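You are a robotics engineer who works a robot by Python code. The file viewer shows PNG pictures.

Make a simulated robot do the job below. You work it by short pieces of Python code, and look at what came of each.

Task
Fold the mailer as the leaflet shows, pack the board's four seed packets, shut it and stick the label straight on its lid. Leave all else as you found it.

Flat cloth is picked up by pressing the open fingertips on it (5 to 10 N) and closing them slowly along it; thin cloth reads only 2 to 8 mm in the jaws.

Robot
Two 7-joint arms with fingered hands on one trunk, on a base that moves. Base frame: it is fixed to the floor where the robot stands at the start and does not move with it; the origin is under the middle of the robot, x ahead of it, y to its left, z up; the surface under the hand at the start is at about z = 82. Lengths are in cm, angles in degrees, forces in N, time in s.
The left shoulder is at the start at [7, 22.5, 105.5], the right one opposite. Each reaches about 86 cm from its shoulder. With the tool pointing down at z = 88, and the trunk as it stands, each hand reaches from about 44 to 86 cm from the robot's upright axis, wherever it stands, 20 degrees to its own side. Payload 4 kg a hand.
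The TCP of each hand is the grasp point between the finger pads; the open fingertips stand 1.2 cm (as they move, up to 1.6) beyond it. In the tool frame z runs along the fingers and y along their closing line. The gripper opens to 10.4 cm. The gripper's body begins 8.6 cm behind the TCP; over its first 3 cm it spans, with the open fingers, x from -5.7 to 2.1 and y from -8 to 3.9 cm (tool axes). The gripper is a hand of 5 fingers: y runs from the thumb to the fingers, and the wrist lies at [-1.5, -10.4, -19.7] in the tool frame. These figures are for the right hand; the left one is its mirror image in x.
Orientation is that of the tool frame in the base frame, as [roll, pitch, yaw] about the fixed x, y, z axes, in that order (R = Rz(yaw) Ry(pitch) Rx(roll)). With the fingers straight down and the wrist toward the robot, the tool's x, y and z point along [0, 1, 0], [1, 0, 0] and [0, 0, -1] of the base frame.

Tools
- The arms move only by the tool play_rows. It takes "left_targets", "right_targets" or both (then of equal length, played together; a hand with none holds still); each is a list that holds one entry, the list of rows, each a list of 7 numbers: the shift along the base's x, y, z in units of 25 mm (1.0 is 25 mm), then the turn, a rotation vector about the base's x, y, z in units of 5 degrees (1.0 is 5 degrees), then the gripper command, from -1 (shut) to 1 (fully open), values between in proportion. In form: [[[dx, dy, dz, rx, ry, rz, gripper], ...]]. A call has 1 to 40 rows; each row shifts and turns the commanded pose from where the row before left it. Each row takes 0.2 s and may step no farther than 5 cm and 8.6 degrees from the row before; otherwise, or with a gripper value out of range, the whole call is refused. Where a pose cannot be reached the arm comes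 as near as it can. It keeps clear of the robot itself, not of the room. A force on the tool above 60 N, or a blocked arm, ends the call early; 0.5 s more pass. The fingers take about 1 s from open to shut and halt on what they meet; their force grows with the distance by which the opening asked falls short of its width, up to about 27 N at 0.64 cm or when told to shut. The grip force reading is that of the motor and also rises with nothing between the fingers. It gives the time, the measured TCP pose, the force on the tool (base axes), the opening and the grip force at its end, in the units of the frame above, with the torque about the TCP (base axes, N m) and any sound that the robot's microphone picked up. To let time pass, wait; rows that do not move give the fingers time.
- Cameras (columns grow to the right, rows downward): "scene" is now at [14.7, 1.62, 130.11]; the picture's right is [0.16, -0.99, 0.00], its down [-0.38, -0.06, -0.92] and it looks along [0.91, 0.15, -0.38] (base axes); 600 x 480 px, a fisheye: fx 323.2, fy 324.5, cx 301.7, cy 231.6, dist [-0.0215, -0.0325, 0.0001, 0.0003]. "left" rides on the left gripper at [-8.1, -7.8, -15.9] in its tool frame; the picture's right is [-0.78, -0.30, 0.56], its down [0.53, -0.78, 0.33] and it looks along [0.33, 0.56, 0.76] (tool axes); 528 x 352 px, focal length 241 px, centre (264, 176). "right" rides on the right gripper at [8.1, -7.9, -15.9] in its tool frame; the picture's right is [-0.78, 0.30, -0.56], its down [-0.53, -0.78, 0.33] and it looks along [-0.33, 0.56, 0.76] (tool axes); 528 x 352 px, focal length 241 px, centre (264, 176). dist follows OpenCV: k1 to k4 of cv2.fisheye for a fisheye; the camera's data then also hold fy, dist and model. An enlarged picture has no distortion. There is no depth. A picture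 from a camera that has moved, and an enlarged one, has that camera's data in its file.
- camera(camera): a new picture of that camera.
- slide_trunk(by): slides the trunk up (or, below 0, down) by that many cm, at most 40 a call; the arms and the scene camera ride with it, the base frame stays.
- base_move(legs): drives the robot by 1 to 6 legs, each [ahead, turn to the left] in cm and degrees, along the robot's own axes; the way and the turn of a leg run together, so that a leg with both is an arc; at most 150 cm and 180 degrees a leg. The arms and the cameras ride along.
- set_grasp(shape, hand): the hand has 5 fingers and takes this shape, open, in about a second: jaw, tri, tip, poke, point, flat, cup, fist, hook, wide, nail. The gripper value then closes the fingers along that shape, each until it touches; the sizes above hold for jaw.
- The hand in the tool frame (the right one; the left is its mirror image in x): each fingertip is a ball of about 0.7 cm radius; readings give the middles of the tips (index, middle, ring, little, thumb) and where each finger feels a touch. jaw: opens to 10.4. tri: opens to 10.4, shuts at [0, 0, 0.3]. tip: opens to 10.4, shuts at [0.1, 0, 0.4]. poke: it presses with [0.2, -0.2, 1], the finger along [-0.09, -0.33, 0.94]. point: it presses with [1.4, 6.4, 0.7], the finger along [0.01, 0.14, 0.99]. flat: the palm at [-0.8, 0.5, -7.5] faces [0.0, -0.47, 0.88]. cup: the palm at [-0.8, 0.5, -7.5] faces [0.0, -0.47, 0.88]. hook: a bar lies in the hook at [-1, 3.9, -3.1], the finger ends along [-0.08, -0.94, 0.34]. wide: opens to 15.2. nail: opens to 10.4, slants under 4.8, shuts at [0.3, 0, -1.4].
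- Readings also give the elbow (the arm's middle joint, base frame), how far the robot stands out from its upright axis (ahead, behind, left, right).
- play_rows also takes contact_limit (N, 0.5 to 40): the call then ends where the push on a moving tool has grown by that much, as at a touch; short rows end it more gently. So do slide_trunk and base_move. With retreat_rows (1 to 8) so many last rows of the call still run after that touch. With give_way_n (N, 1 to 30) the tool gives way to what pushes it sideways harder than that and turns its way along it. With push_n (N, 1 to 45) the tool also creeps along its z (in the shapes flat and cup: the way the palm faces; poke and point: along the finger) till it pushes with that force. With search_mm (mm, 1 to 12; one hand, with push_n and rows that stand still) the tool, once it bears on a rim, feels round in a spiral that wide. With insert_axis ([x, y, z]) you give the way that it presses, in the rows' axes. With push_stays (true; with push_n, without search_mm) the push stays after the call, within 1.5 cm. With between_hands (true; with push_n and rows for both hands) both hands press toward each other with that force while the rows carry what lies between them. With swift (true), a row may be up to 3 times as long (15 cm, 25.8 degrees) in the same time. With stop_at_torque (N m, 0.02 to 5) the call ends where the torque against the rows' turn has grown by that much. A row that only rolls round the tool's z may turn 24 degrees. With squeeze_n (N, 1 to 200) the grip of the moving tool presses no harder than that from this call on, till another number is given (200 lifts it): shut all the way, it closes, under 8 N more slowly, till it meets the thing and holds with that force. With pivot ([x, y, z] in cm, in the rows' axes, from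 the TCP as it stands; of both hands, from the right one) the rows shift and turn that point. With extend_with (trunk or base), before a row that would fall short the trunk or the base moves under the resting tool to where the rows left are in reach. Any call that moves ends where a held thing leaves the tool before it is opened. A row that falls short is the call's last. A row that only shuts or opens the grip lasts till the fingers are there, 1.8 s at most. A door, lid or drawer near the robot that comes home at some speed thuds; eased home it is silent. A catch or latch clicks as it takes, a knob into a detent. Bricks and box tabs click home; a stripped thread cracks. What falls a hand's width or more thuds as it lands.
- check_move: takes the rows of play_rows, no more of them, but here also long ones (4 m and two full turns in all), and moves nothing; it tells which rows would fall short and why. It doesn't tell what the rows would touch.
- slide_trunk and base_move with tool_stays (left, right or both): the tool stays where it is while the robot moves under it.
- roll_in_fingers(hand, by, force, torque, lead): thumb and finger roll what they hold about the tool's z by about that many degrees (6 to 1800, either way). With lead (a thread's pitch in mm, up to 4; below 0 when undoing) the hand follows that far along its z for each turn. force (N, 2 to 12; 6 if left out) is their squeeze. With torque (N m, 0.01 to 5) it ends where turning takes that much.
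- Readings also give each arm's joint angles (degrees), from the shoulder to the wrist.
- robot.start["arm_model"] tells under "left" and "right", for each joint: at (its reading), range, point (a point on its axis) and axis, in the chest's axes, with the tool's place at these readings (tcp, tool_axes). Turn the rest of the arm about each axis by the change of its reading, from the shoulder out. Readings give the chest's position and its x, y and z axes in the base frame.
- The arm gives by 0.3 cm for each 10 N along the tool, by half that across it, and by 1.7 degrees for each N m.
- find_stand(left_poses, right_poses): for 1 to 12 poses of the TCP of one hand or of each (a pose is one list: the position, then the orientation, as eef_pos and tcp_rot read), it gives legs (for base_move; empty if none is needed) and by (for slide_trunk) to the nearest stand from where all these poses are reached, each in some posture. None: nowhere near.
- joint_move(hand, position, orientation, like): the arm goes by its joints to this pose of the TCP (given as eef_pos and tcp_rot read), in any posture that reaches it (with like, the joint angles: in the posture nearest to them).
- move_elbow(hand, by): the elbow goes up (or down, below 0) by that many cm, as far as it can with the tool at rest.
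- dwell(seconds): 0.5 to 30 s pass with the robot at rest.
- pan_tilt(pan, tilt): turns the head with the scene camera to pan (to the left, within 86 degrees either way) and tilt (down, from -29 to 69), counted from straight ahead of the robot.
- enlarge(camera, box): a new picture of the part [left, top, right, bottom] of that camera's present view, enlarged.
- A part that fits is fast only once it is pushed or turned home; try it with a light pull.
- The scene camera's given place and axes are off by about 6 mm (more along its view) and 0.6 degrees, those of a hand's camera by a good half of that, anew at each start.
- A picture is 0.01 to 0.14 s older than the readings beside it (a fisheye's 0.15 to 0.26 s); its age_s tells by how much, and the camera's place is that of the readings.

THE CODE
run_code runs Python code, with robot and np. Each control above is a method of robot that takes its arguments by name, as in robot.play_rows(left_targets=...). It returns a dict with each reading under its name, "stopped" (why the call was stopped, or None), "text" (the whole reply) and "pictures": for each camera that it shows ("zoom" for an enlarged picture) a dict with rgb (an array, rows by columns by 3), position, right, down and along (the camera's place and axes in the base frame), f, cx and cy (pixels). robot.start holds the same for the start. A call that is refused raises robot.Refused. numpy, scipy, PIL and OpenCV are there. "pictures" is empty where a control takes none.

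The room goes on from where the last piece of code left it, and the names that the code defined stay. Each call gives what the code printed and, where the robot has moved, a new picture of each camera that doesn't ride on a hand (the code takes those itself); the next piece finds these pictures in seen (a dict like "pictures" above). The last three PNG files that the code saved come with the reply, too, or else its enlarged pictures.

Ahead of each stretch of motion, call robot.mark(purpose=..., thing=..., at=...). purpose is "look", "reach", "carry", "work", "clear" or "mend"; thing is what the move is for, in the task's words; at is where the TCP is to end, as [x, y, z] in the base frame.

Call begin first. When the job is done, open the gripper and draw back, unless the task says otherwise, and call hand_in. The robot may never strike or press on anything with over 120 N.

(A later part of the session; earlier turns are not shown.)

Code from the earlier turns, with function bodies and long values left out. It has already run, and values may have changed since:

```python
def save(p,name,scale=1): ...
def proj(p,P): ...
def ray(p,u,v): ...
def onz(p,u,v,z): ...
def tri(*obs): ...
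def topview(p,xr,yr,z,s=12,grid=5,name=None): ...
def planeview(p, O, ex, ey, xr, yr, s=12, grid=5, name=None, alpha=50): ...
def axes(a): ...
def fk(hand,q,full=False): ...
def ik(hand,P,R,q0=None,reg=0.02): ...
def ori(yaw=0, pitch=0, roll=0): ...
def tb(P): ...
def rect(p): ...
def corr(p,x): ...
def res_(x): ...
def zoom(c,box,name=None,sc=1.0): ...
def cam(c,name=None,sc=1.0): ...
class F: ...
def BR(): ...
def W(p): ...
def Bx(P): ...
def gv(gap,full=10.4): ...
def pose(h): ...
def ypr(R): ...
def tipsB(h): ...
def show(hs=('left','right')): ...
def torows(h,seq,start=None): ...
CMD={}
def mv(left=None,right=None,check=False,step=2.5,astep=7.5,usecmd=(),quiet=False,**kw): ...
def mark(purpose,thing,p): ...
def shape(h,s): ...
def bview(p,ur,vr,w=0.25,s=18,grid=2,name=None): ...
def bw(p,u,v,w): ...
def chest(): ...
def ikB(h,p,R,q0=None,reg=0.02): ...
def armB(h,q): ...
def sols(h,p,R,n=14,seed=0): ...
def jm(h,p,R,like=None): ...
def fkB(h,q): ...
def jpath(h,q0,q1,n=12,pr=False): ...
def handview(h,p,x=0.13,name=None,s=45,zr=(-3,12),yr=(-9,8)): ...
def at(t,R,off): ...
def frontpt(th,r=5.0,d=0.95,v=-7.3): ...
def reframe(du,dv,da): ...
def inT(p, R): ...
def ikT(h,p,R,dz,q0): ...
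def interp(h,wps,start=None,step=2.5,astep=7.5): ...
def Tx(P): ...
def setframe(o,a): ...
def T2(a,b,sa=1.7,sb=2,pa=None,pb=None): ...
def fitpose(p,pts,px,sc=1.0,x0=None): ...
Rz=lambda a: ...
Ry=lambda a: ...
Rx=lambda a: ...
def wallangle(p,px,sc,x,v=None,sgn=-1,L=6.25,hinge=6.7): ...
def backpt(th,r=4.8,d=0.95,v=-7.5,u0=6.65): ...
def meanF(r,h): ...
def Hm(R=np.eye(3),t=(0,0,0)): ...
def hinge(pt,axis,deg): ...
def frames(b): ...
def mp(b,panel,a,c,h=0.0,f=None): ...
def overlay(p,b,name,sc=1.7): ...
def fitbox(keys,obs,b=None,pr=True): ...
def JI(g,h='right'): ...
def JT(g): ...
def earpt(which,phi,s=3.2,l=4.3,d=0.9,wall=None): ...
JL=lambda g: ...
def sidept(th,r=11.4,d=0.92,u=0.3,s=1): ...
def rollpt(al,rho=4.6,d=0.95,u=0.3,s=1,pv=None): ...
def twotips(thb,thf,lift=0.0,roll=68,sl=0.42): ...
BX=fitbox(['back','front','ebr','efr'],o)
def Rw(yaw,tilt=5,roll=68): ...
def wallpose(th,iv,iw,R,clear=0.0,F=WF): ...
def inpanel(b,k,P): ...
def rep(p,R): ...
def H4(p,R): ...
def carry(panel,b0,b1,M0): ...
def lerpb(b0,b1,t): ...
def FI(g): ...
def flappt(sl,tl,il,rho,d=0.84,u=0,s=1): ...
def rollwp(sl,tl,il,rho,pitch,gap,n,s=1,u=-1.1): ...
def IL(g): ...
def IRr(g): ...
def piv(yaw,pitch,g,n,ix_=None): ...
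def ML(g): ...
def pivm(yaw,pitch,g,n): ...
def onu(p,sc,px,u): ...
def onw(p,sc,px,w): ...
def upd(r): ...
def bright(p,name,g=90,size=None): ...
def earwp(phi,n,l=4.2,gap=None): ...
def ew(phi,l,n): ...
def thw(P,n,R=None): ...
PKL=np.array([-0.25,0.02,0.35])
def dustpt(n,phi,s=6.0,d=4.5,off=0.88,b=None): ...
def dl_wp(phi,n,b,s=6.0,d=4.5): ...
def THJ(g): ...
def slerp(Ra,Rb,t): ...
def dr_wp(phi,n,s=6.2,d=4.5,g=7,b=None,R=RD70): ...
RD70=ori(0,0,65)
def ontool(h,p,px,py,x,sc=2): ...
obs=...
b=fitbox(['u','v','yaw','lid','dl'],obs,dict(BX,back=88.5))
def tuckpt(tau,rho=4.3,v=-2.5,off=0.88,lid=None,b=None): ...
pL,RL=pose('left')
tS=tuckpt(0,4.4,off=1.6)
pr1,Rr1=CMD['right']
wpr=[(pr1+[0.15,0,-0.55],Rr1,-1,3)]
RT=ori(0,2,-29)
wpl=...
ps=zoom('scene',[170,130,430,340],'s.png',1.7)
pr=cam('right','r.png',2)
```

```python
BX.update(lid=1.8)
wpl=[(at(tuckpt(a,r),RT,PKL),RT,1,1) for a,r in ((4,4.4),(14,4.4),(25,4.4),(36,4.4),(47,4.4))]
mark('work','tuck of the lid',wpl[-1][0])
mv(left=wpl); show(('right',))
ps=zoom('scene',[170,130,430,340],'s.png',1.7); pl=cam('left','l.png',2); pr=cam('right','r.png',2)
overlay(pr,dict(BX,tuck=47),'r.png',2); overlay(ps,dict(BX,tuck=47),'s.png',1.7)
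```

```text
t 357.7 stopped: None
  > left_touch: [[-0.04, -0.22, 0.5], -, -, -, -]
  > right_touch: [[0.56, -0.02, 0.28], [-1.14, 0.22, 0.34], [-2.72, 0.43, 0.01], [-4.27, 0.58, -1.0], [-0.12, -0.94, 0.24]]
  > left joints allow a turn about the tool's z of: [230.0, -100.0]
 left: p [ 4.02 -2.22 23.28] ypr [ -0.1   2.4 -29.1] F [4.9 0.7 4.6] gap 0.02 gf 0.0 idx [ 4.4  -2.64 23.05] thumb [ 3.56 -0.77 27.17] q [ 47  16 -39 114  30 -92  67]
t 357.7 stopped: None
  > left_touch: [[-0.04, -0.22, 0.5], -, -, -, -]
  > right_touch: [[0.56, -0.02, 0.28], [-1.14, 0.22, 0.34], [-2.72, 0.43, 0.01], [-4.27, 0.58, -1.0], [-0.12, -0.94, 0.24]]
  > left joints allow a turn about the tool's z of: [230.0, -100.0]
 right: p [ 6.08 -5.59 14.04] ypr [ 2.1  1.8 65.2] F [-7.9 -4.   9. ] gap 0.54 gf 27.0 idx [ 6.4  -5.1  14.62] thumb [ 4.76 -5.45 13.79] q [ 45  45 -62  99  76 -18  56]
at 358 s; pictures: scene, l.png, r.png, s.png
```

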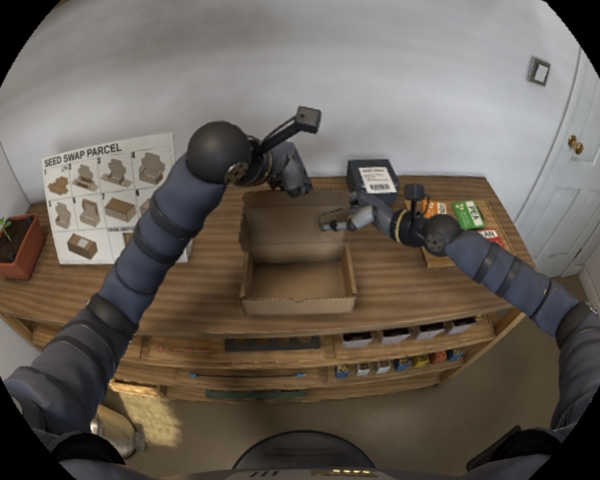

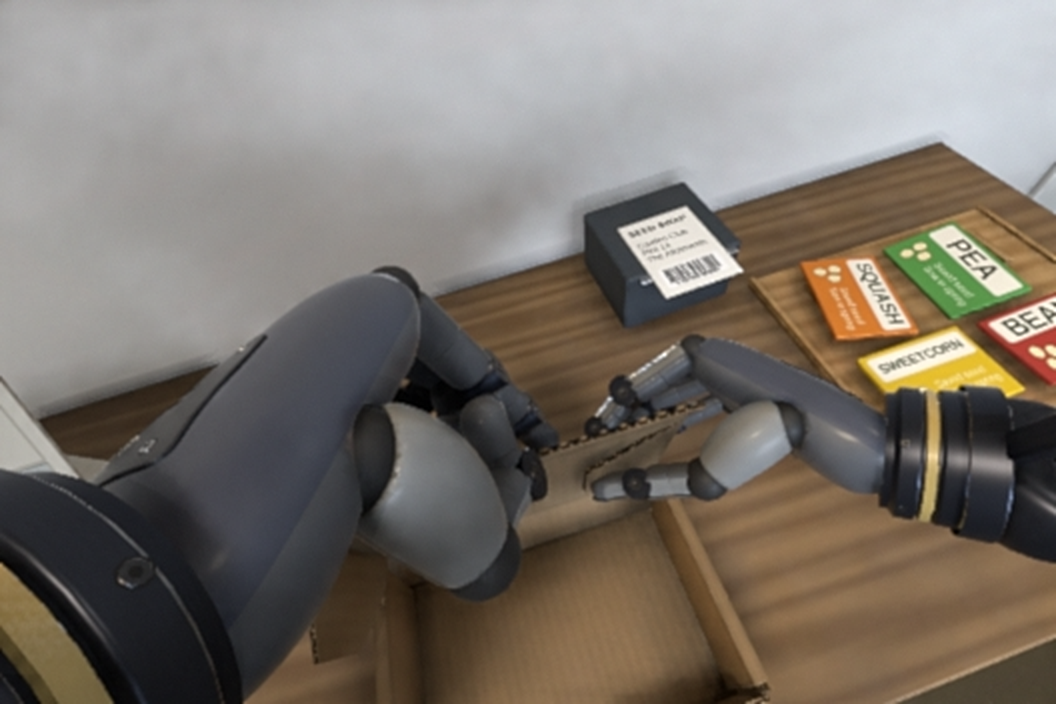

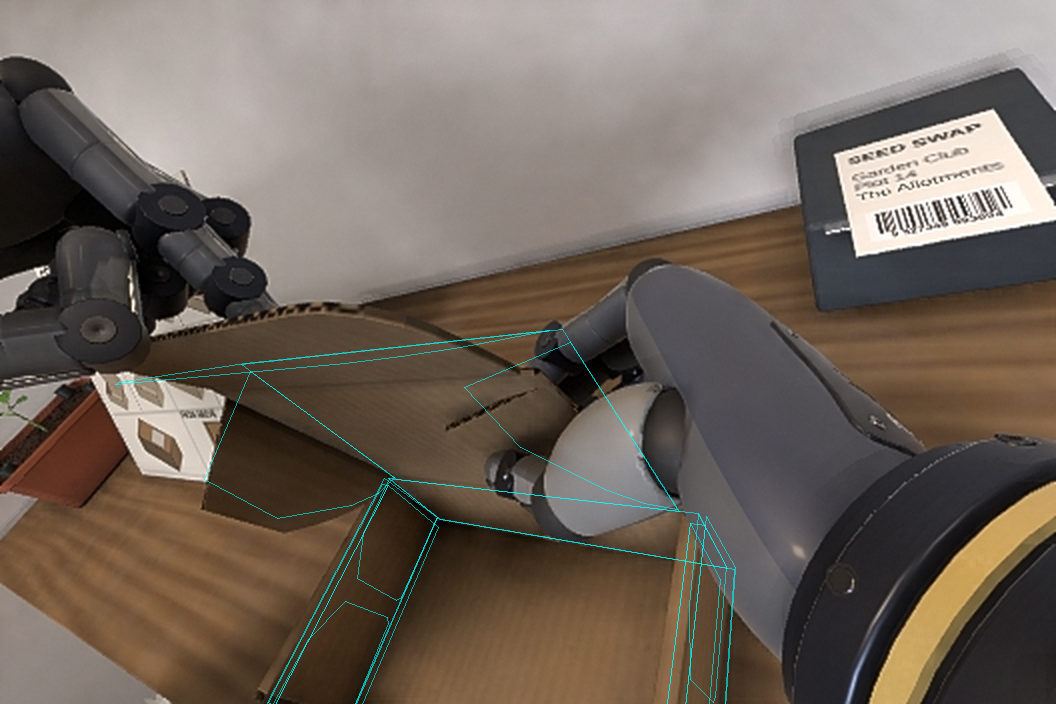

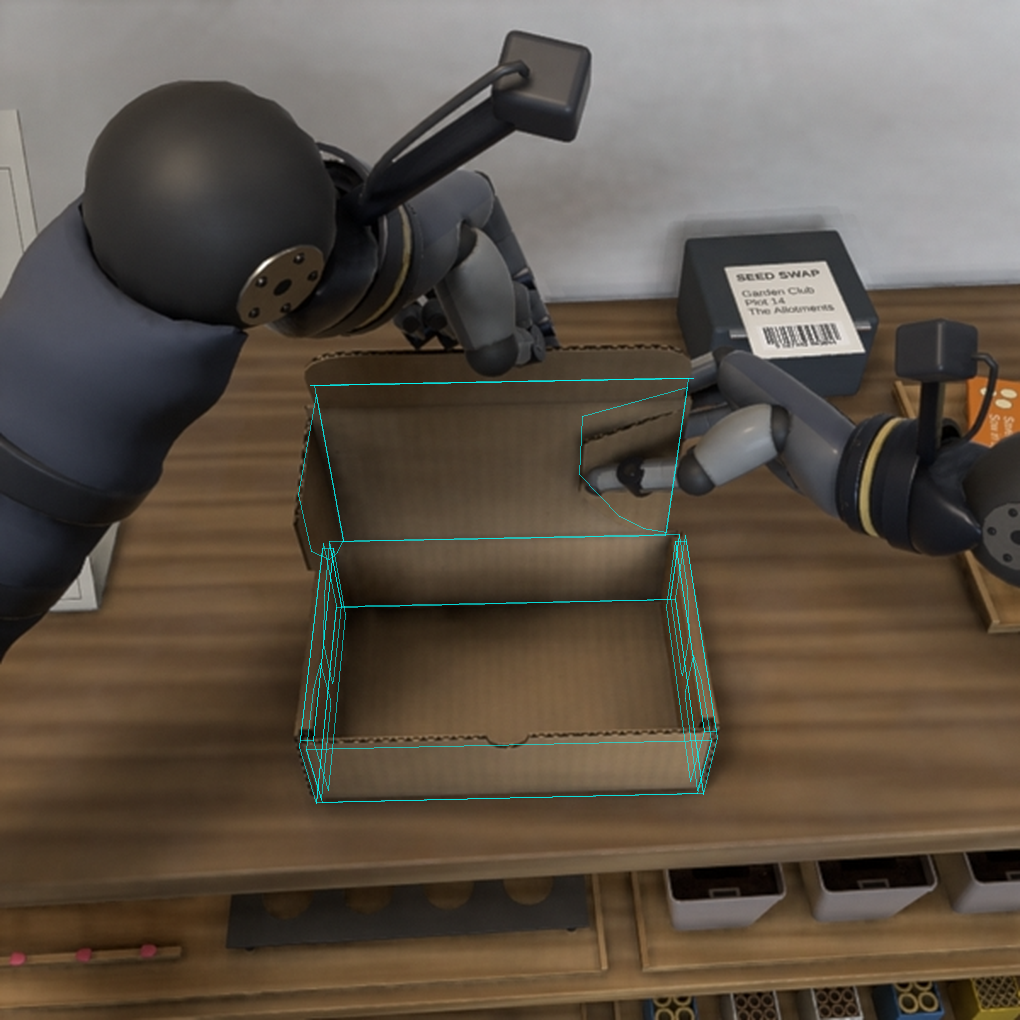

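```python
wpl=[(at(tuckpt(a,r,lid=l),RT,PKL),RT,1,1) for a,r,l in ((50,4.3,6),(62,4.3,5.5),(74,4.3,5),(86,4.3,4.5),(96,4.3,4),(104,4.3,4))]
for w in wpl: print(np.round(w[0],2))
mv(left=wpl); show(('right',))
ps=zoom('scene',[170,130,430,340],'s.png',1.7); pl=cam('left','l.png',2); pr=cam('right','r.png',2)
overlay(pr,dict(BX,tuck=104,lid=4),'r.png',2); overlay(ps,dict(BX,tuck=104,lid=4),'s.png',1.7)
```

```text
[ 2.72 -2.2  22.67]
[ 2.25 -2.19 22.01]
[ 1.92 -2.19 21.26]
[ 1.76 -2.19 20.43]
[ 1.77 -2.19 19.71]
[ 1.78 -2.19 19.1 ]
t 359.4 stopped: None
  > left_touch: [[0.16, -0.06, 0.83], -, -, -, -]
  > right_touch: [[0.66, -0.08, 0.21], [-1.08, 0.21, 0.28], [-2.8, 0.52, 0.04], [-4.31, 0.68, -1.08], [-0.03, -0.89, 0.17]]
  > left joints allow a turn about the tool's z of: [230.0, -100.0]
 left: p [ 1.79 -2.21 19.04] ypr [ -0.    2.3 -29.1] F [1.4 0.1 6.3] gap 0.02 gf 0.1 idx [ 1.38 -2.54 18.97] thumb [ 1.21 -0.8  22.9 ] q [ 40  18 -41 118  26 -89  68]
t 359.4 stopped: None
  > left_touch: [[0.16, -0.06, 0.83], -, -, -, -]
  > right_touch: [[0.66, -0.08, 0.21], [-1.08, 0.21, 0.28], [-2.8, 0.52, 0.04], [-4.31, 0.68, -1.08], [-0.03, -0.89, 0.17]]
  > left joints allow a turn about the tool's z of: [230.0, -100.0]
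 right: p [ 6.21 -5.57 13.78] ypr [ 2.5  2.1 64.9] F [-2.1 -2.2  2.6] gap 0.6 gf 26.9 idx [ 6.42 -5.1  14.33] thumb [ 4.82 -5.48 13.47] q [ 45  45 -63  99  76 -18  56]
at 361 s; pictures: scene, l.png, r.png, s.png
```

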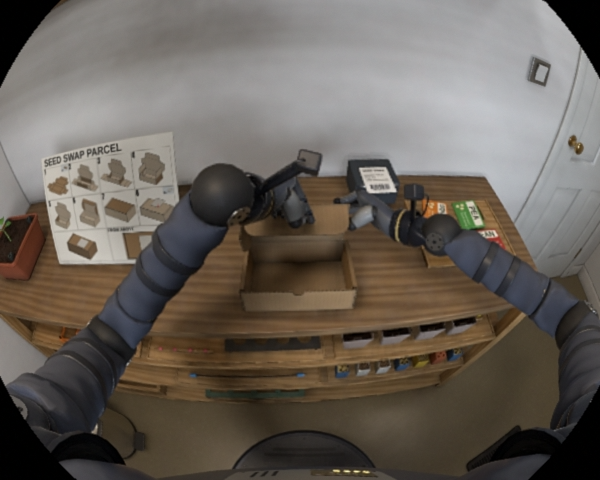

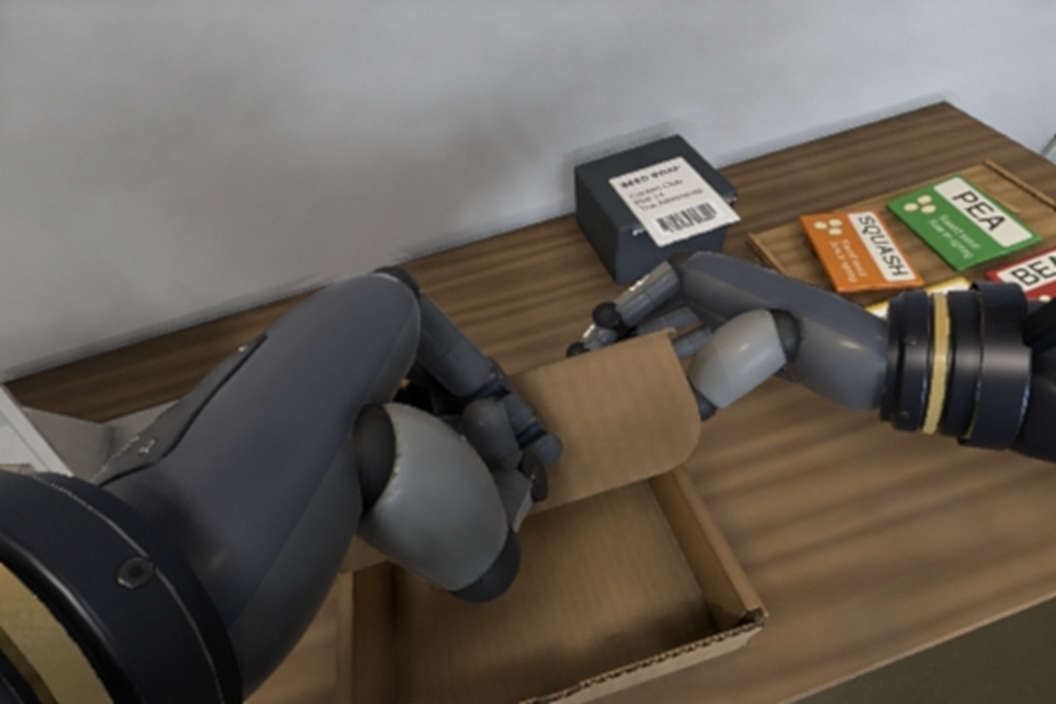

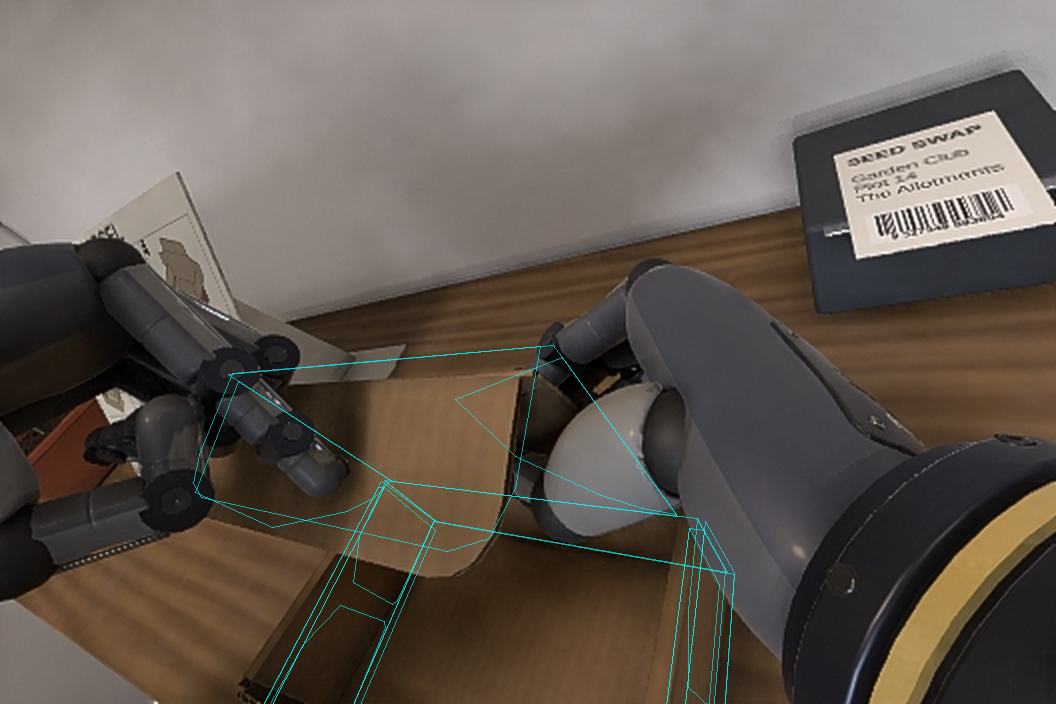

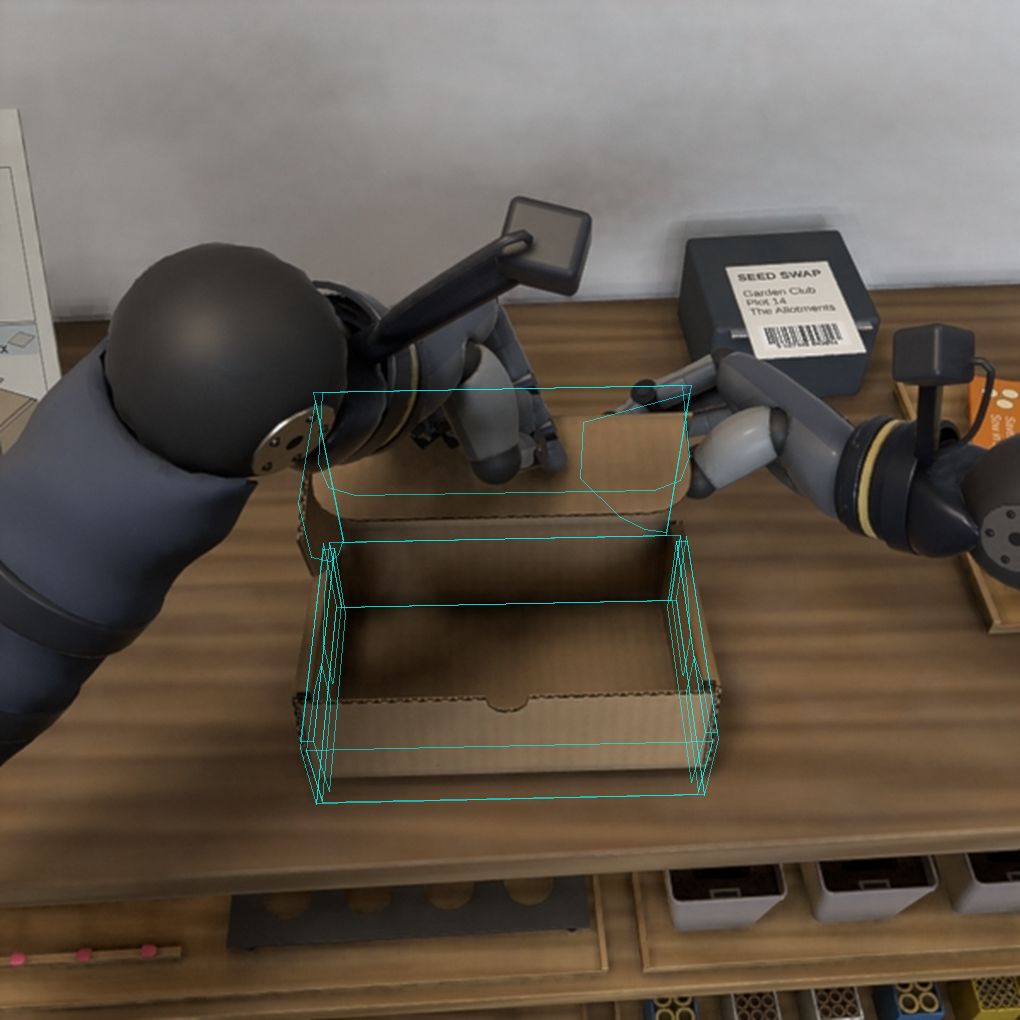

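```python
pL,RL=pose('left'); pr1,Rr1=CMD['right']
wpl=[((1.35,-2.2,20.0),RT,1,1),((1.4,-2.2,21.0),RT,1,1),((1.8,-2.2,22.0),RT,1,1),((2.4,-2.1,23.0),RT,1,1),((2.9,-2.0,24.2),RT,1,1),((2.5,-1,26.5),RT,1,1),((-1,8,26.5),ori(4,8,-32),1,3),((-8,19,20),ori(10,15,-34),1,4)]
wpr=[(pr1+[-0.1,0,0.55],Rr1,-1,3)]
mark('clear','tuck of the lid',wpl[-1][0])
mv(left=wpl,right=wpr,usecmd=('right',))
ps=zoom('scene',[170,130,430,340],'s.png',1.7); pl=cam('left','l.png',2); pr=cam('right','r.png',2)
overlay(ps,dict(BX,tuck=45,lid=4),'s.png',1.7)
```

```text
t 363.4 stopped: None
  > left hand out of reach, approached as far as the arm can: row 11 (row 11: joint 4 at its end (1 is at the shoulder); short by 1.3 cm and 1.0 degrees)
  > right_touch: [[0.52, 0.4, 0.4], [-1.11, 0.31, 0.31], [-2.59, 0.24, -0.28], [-4.22, 0.08, -1.28], [-0.02, -0.46, 0.23]]
  > left joints allow a turn about the tool's z of: [250.0, -80.0]
  > right joints allow a turn about the tool's z of: [170.0, 0.0]
 left: p [-3.97 12.87 23.27] ypr [  7.   10.  -32.6] F [-0.2 -0.6 -0.2] gap 0.02 gf 0.1 idx [-3.82 12.52 23.11] thumb [-5.12 14.4  26.91] q [ 24  38 -18 144  31 -91  73]
 right: p [ 6.44 -5.72 14.07] ypr [-0.   0.1 65. ] F [-0.3 -0.6  0.8] gap 0.6 gf 18.8 idx [ 7.21 -5.09 14.44] thumb [ 5.43 -5.53 14.  ] q [ 45  45 -62 100  74 -19  58]
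at 363 s; pictures: scene, l.png, r.png, s.png
```

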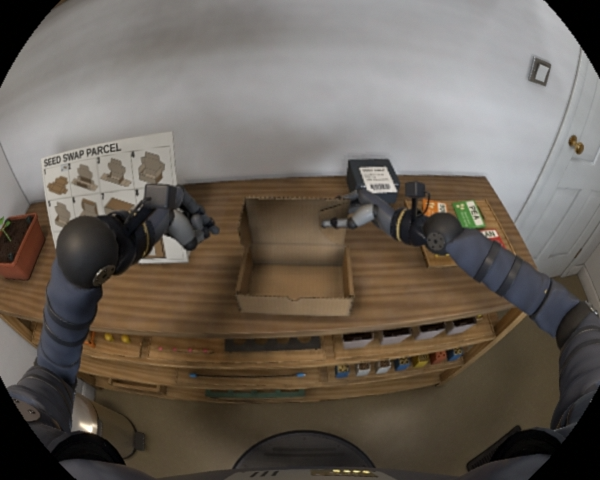

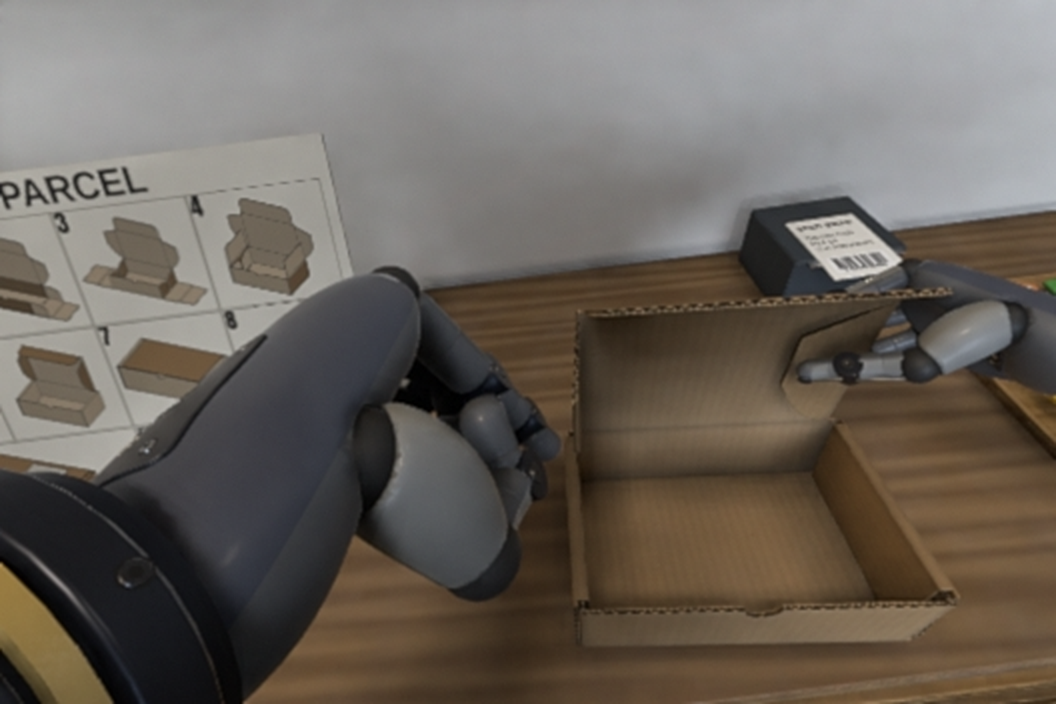

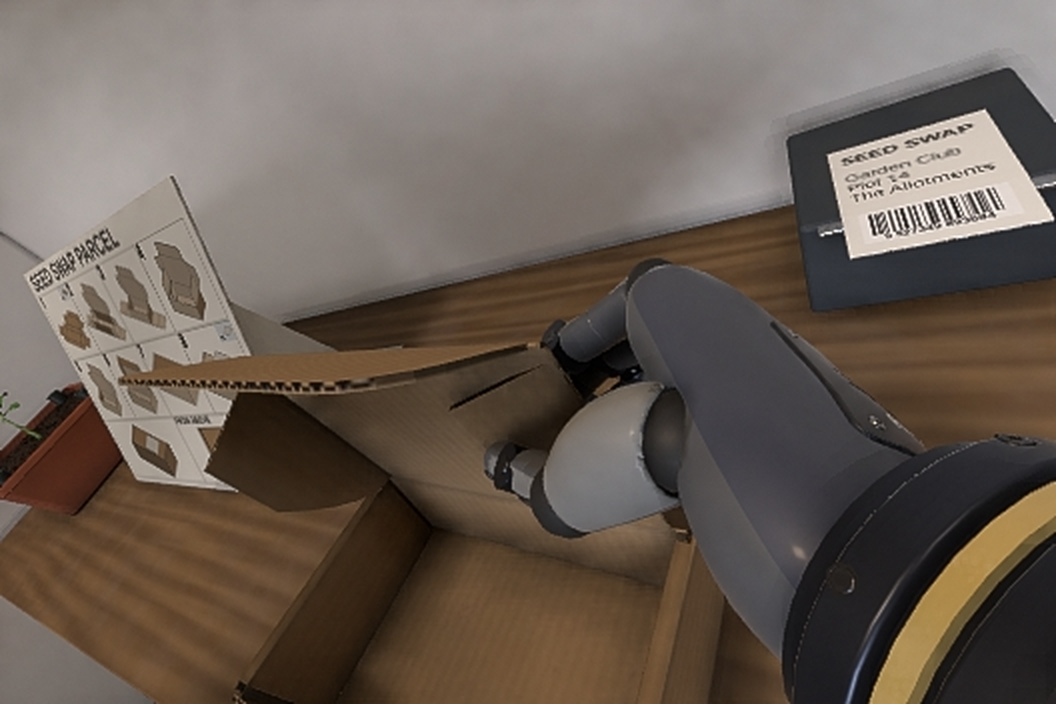

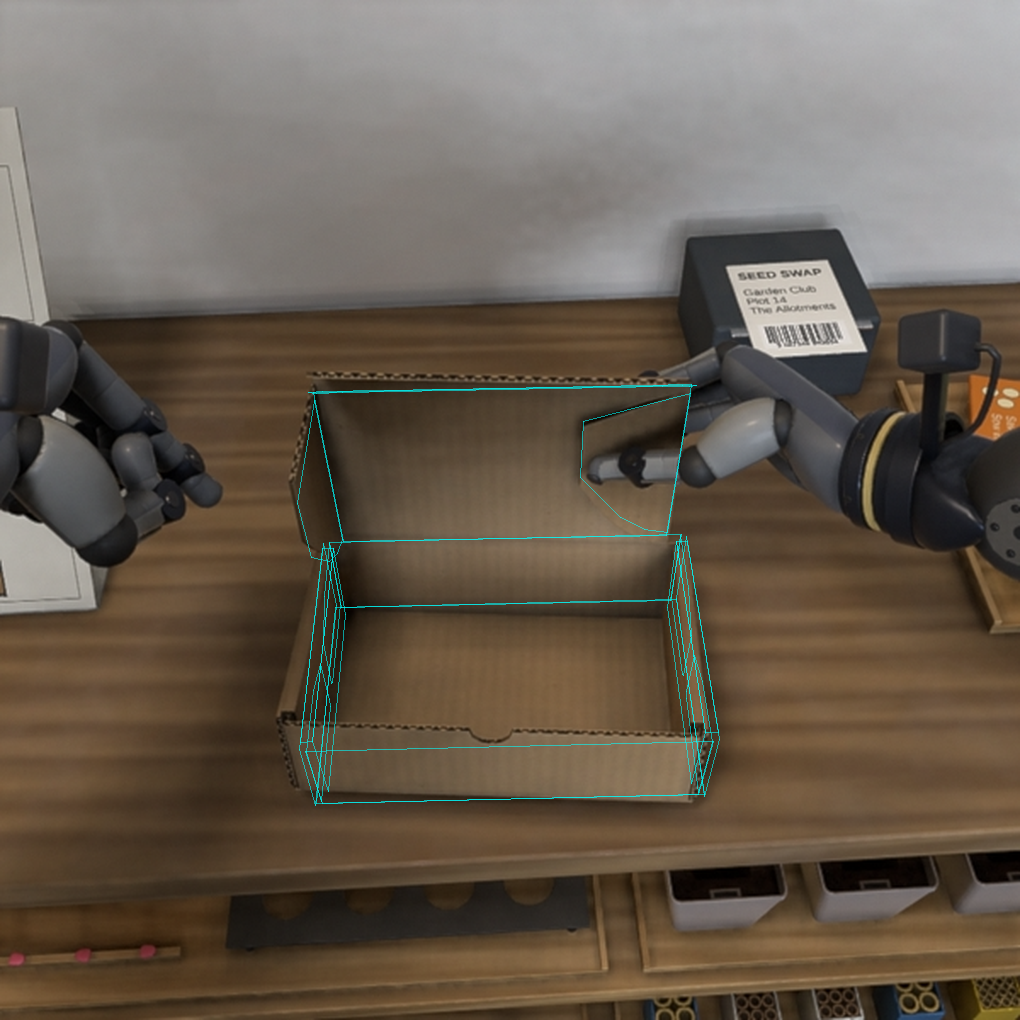

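```python
obs=[(ps,1.7,'front',(-6.7,-10.45,-0.14),(692,801)),(ps,1.7,'front',(-6.7,10.45,-0.14),(299,789)),(ps,1.7,'front',(-13,-10.45),(704,737)),(ps,1.7,'front',(-13,10.45),(287,722)),(ps,1.7,'floor',(6.56,10.0,0.14),(340,612)),(ps,1.7,'floor',(6.56,-10.0,0.14),(661,617)),(ps,1.7,'dl',(23.35,15),(291,478)),
(pl,2,'front',(-6.7,-10.45,-0.14),(911,639)),(pl,2,'front',(-6.7,10.45,-0.14),(583,645)),(pl,2,'front',(-13,-10.45),(951,602)),(pl,2,'front',(-13,10.45),(585,610)),(pl,2,'floor',(6.56,-10.0,0.14),(812,473)),(pl,2,'back',(13,-10.45),(836,421)),(pl,2,'back',(13,10.45),(574,432)),
(pr,2,'lid',(25.85,-9.6),(541,345)),(pr,2,'dl',(23.35,15),(205,471)),(pr,2,'dl',(18.8,15),(282,511)),(pr,2,'floor',(6.56,10.0,0.14),(434,529)),(pr,2,'front',(-13,10.45),(235,695)),(pr,2,'tuck',(31.7,-7.3),(300,387)),(pr,2,'tuck',(31.7,7.3),(125,381))]
bt=fitbox(['u','v','w','yaw','pitch','roll','front','lid','dl','tuck'],obs,dict(BX,pitch=4,w=0.5,tuck=48,lid=8))
overlay(ps,bt,'s.png',1.7); overlay(pr,bt,'r.png',2)
print(inpanel(bt,'lid',pose('right')[0]))
```

```text
{'u': -0.74, 'v': 0.46, 'w': 0.81, 'yaw': -4.65, 'pitch': 8.25, 'roll': -0.84, 'front': 86.62, 'lid': 7.94, 'dl': 83.86, 'tuck': 48.21} res cm [0.31 0.1  0.4  0.25 0.53 0.32 0.03 0.34 0.17 0.31 0.24 0.28 0.26 0.32
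 0.09 0.33 0.17 0.45 0.16 0.28 0.26]
[20.78601887 -5.78719679  0.29434201]
at 363 s; pictures: s.png, r.png
```

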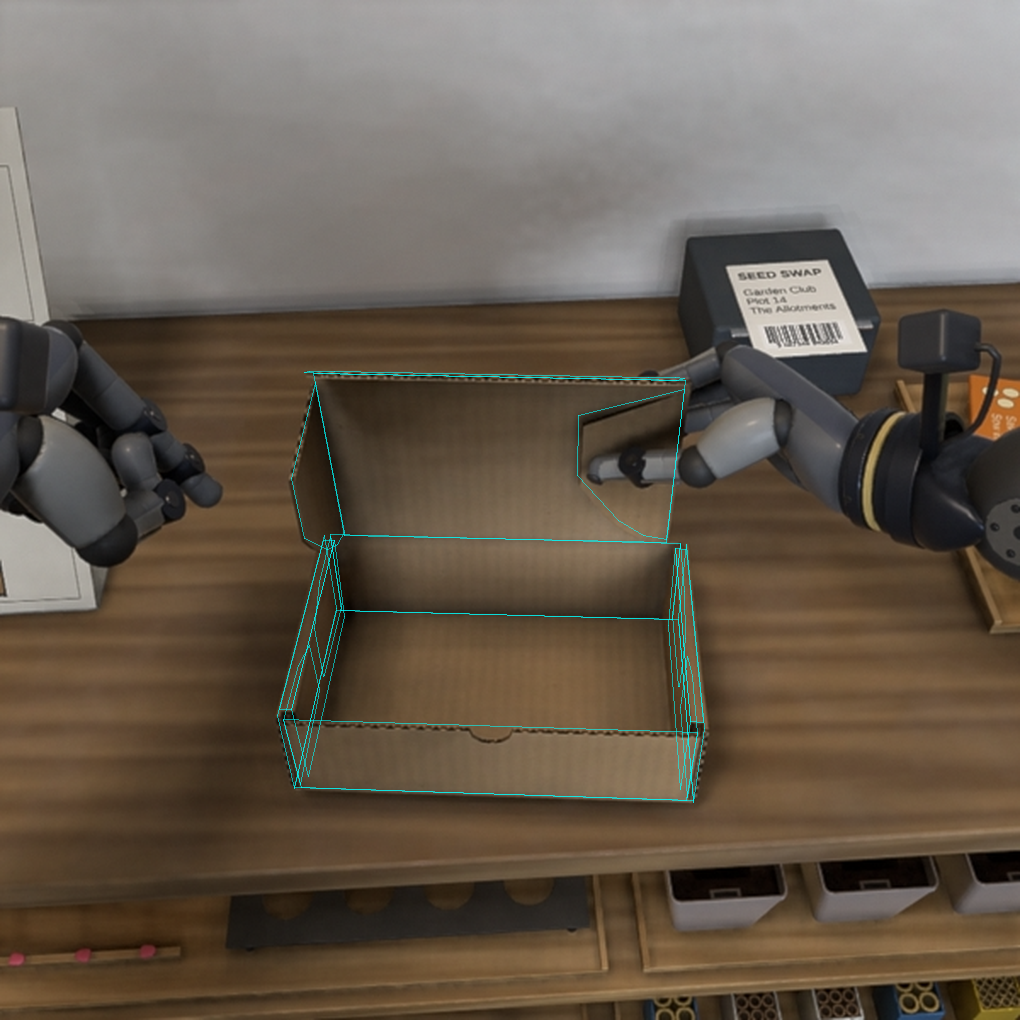

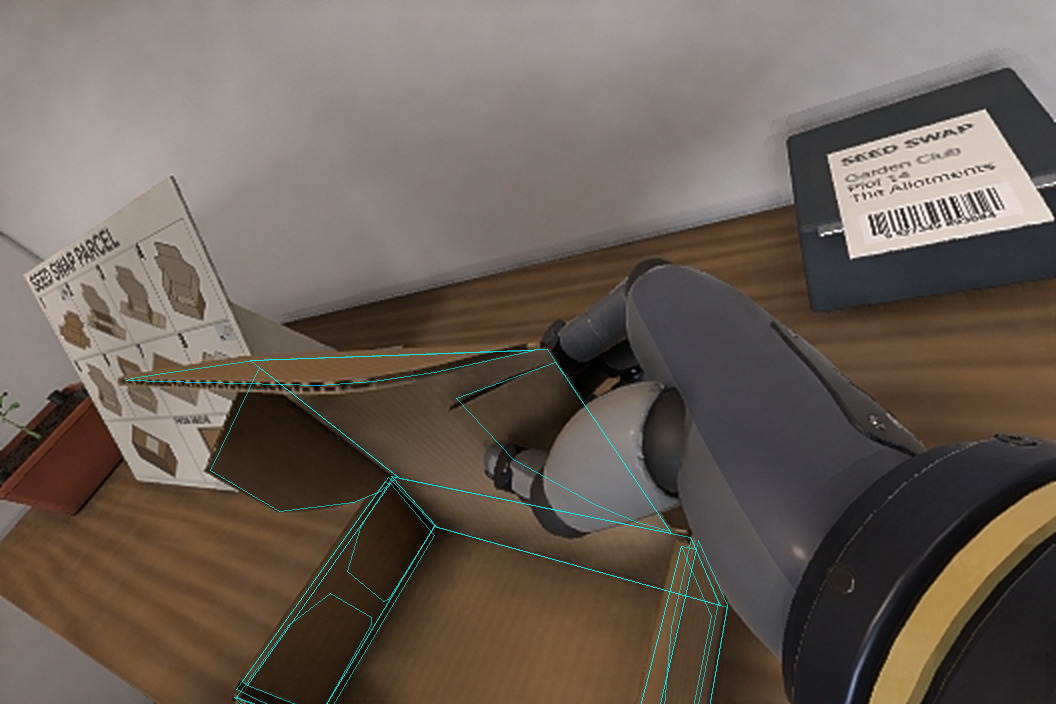

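```python
b1=dict(bt,u=1.5,v=0,w=-0.1,yaw=0,pitch=0,roll=0)
pR,RR=pose('right'); p1,R1=carry('lid',bt,b1,H4(pR,RR)); print(p1,ypr(R1))
b1['w']=0
def rel(phi,n,s=7.7,d=4.2):
    T=dustpt('r',phi,s,d,0.9,b1); g=inpanel(b1,'lid',T)[2]+0.88-1.4+(0.0 if phi>100 else 0.4)
    return (at(T,R1,THJ(g)),R1,gv(g),n)
wpr=[(p1,R1,-1,3)]+[rel(a,n) for a,n in ((160,2),(145,1),(131,1),(118,1),(106,1),(96,1),(87,1),(78,1))]
pE=wpr[-1][0]+[0,-3,0.3]; wpr+=[(pE,R1,None,1)]
for w in wpr: print(np.round(w[0],2),w[2])
mark('clear','right dust flap of the mailer',pE)
mv(right=wpr)
ps=zoom('scene',[170,130,430,340],'s.png',1.7); pl=cam('left','l.png',2); pr=cam('right','r.png',2)
b1['dr']=90
overlay(ps,b1,'s.png',1.7); overlay(pr,b1,'r.png',2)
```

```text
[ 7.19901397 -5.78719679 14.04169748] [21.9 19.2 63.9]
[ 7.2  -5.79 14.04] -1
[ 6.8  -6.07 14.17] -0.6611138537163217
[ 6.36 -6.75 14.13] -0.4949504091279835
[ 6.06 -7.57 14.11] -0.37687819941786516
[ 5.87 -8.46 14.09] -0.30559532759330854
[ 5.79 -9.34 14.09] -0.27588985708149216
[  6.   -10.07  14.12] -0.20171777356006904
[  6.06 -10.74  14.12] -0.22554967589412278
[  6.17 -11.38  14.13] -0.26901934589499976
[  6.17 -14.38  14.43] None
t 366.4 stopped: None
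  > right joints allow a turn about the tool's z of: [10.0, -110.0]
 right: p [  6.04 -14.44  14.47] ypr [21.3 18.5 63.9] F [0.7 0.2 0.1] gap 3.79 gf 0.0 idx [  8.5  -13.6   15.24] thumb [  3.38 -14.31  13.95] q [ 33  49 -44  94 117 -28   5]
at 366 s; pictures: scene, l.png, s.png, r.png
```

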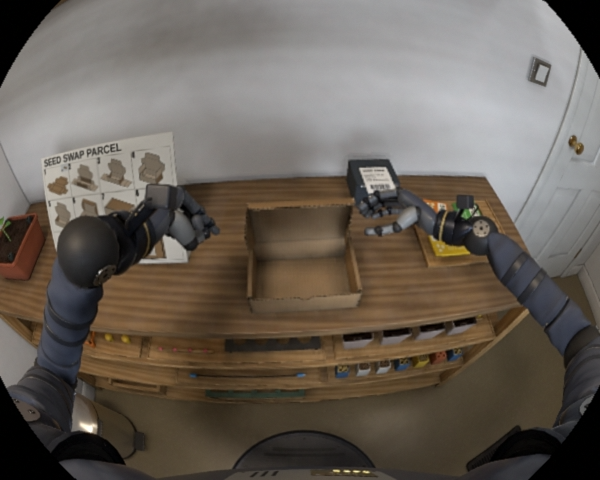

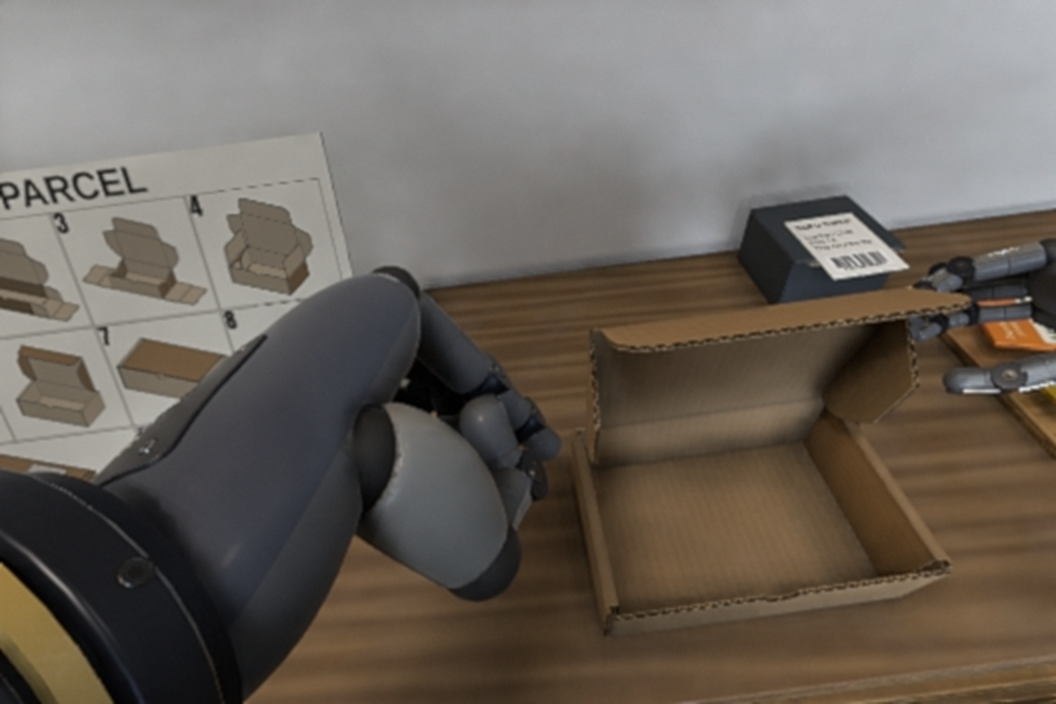

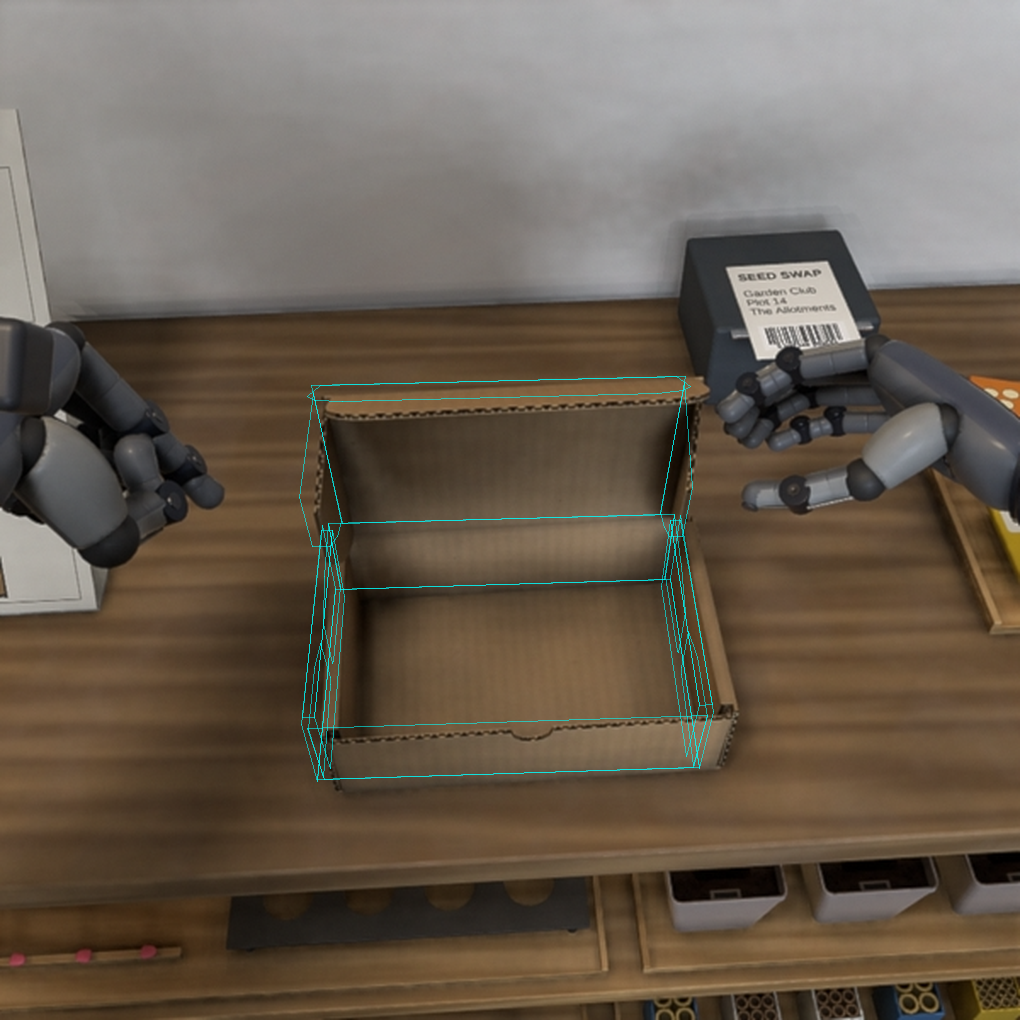

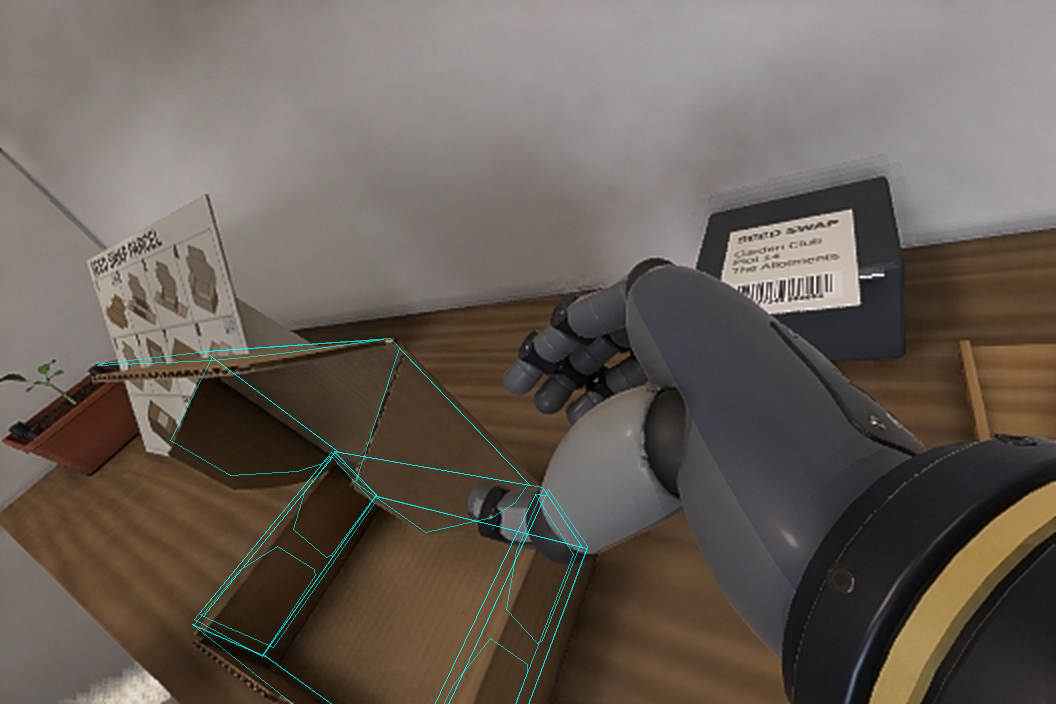

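```python
obs=[(ps,1.7,'front',(-6.7,-10.45,-0.14),(718,768)),(ps,1.7,'front',(-6.7,10.45,-0.14),(342,791)),(ps,1.7,'front',(-13,-10.45),(731,716)),(ps,1.7,'front',(-13,10.45),(333,740)),(ps,1.7,'floor',(6.56,10.0,0.14),(358,599)),(ps,1.7,'floor',(6.56,-10.0,0.14),(677,579)),(ps,1.7,'dl',(23.35,15),(317,510)),(ps,1.7,'dr',(23.35,-15),(689,486)),
(pl,2,'front',(-6.7,-10.45,-0.14),(905,595)),(pl,2,'front',(-6.7,10.45,-0.14),(613,635)),(pl,2,'front',(-13,-10.45),(945,566)),(pl,2,'front',(-13,10.45),(609,615)),(pl,2,'floor',(6.56,-10.0,0.14),(803,441)),(pl,2,'back',(13,-10.45),(826,408)),(pl,2,'dr',(23.35,-15),(917,385)),(pl,2,'dr',(18.8,-15),(875,422)),(pl,2,'lid',(25.85,9.6),(590,330)),
(pr,2,'lid',(25.85,-9.6),(396,341)),(pr,2,'dl',(23.35,15),(172,451)),(pr,2,'dl',(18.8,15),(236,488)),(pr,2,'dr',(23.35,-15),(354,488)),(pr,2,'dr',(18.8,-15),(425,532)),(pr,2,'front',(-13,10.45),(196,645)),(pr,2,'tuck',(31.7,7.3),(92,378)),(pl,2,'tuck',(31.7,7.3),(632,350))]
b=fitbox(['u','v','yaw','front','back','lid','dl','dr','tuck'],obs,b1); BX.update(b)
overlay(ps,BX,'s.png',1.7)
zp=zoom('scene',[395,175,525,285],'z.png',1.7)
pr=cam('right','r.png',2)
```

```text
{'u': 1.16, 'v': -1.07, 'yaw': 1.56, 'front': 87.51, 'back': 87.09, 'lid': 10.49, 'dl': 84.7, 'dr': 101.86, 'tuck': 49.09} res cm [0.18 0.22 0.1  0.21 0.23 0.32 0.22 0.23 0.84 0.35 0.26 0.33 0.31 1.47
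 0.15 0.07 0.11 0.19 0.18 0.29 0.15 0.08 0.52 0.28 1.37]
at 366 s; pictures: s.png, z.png, r.png
```

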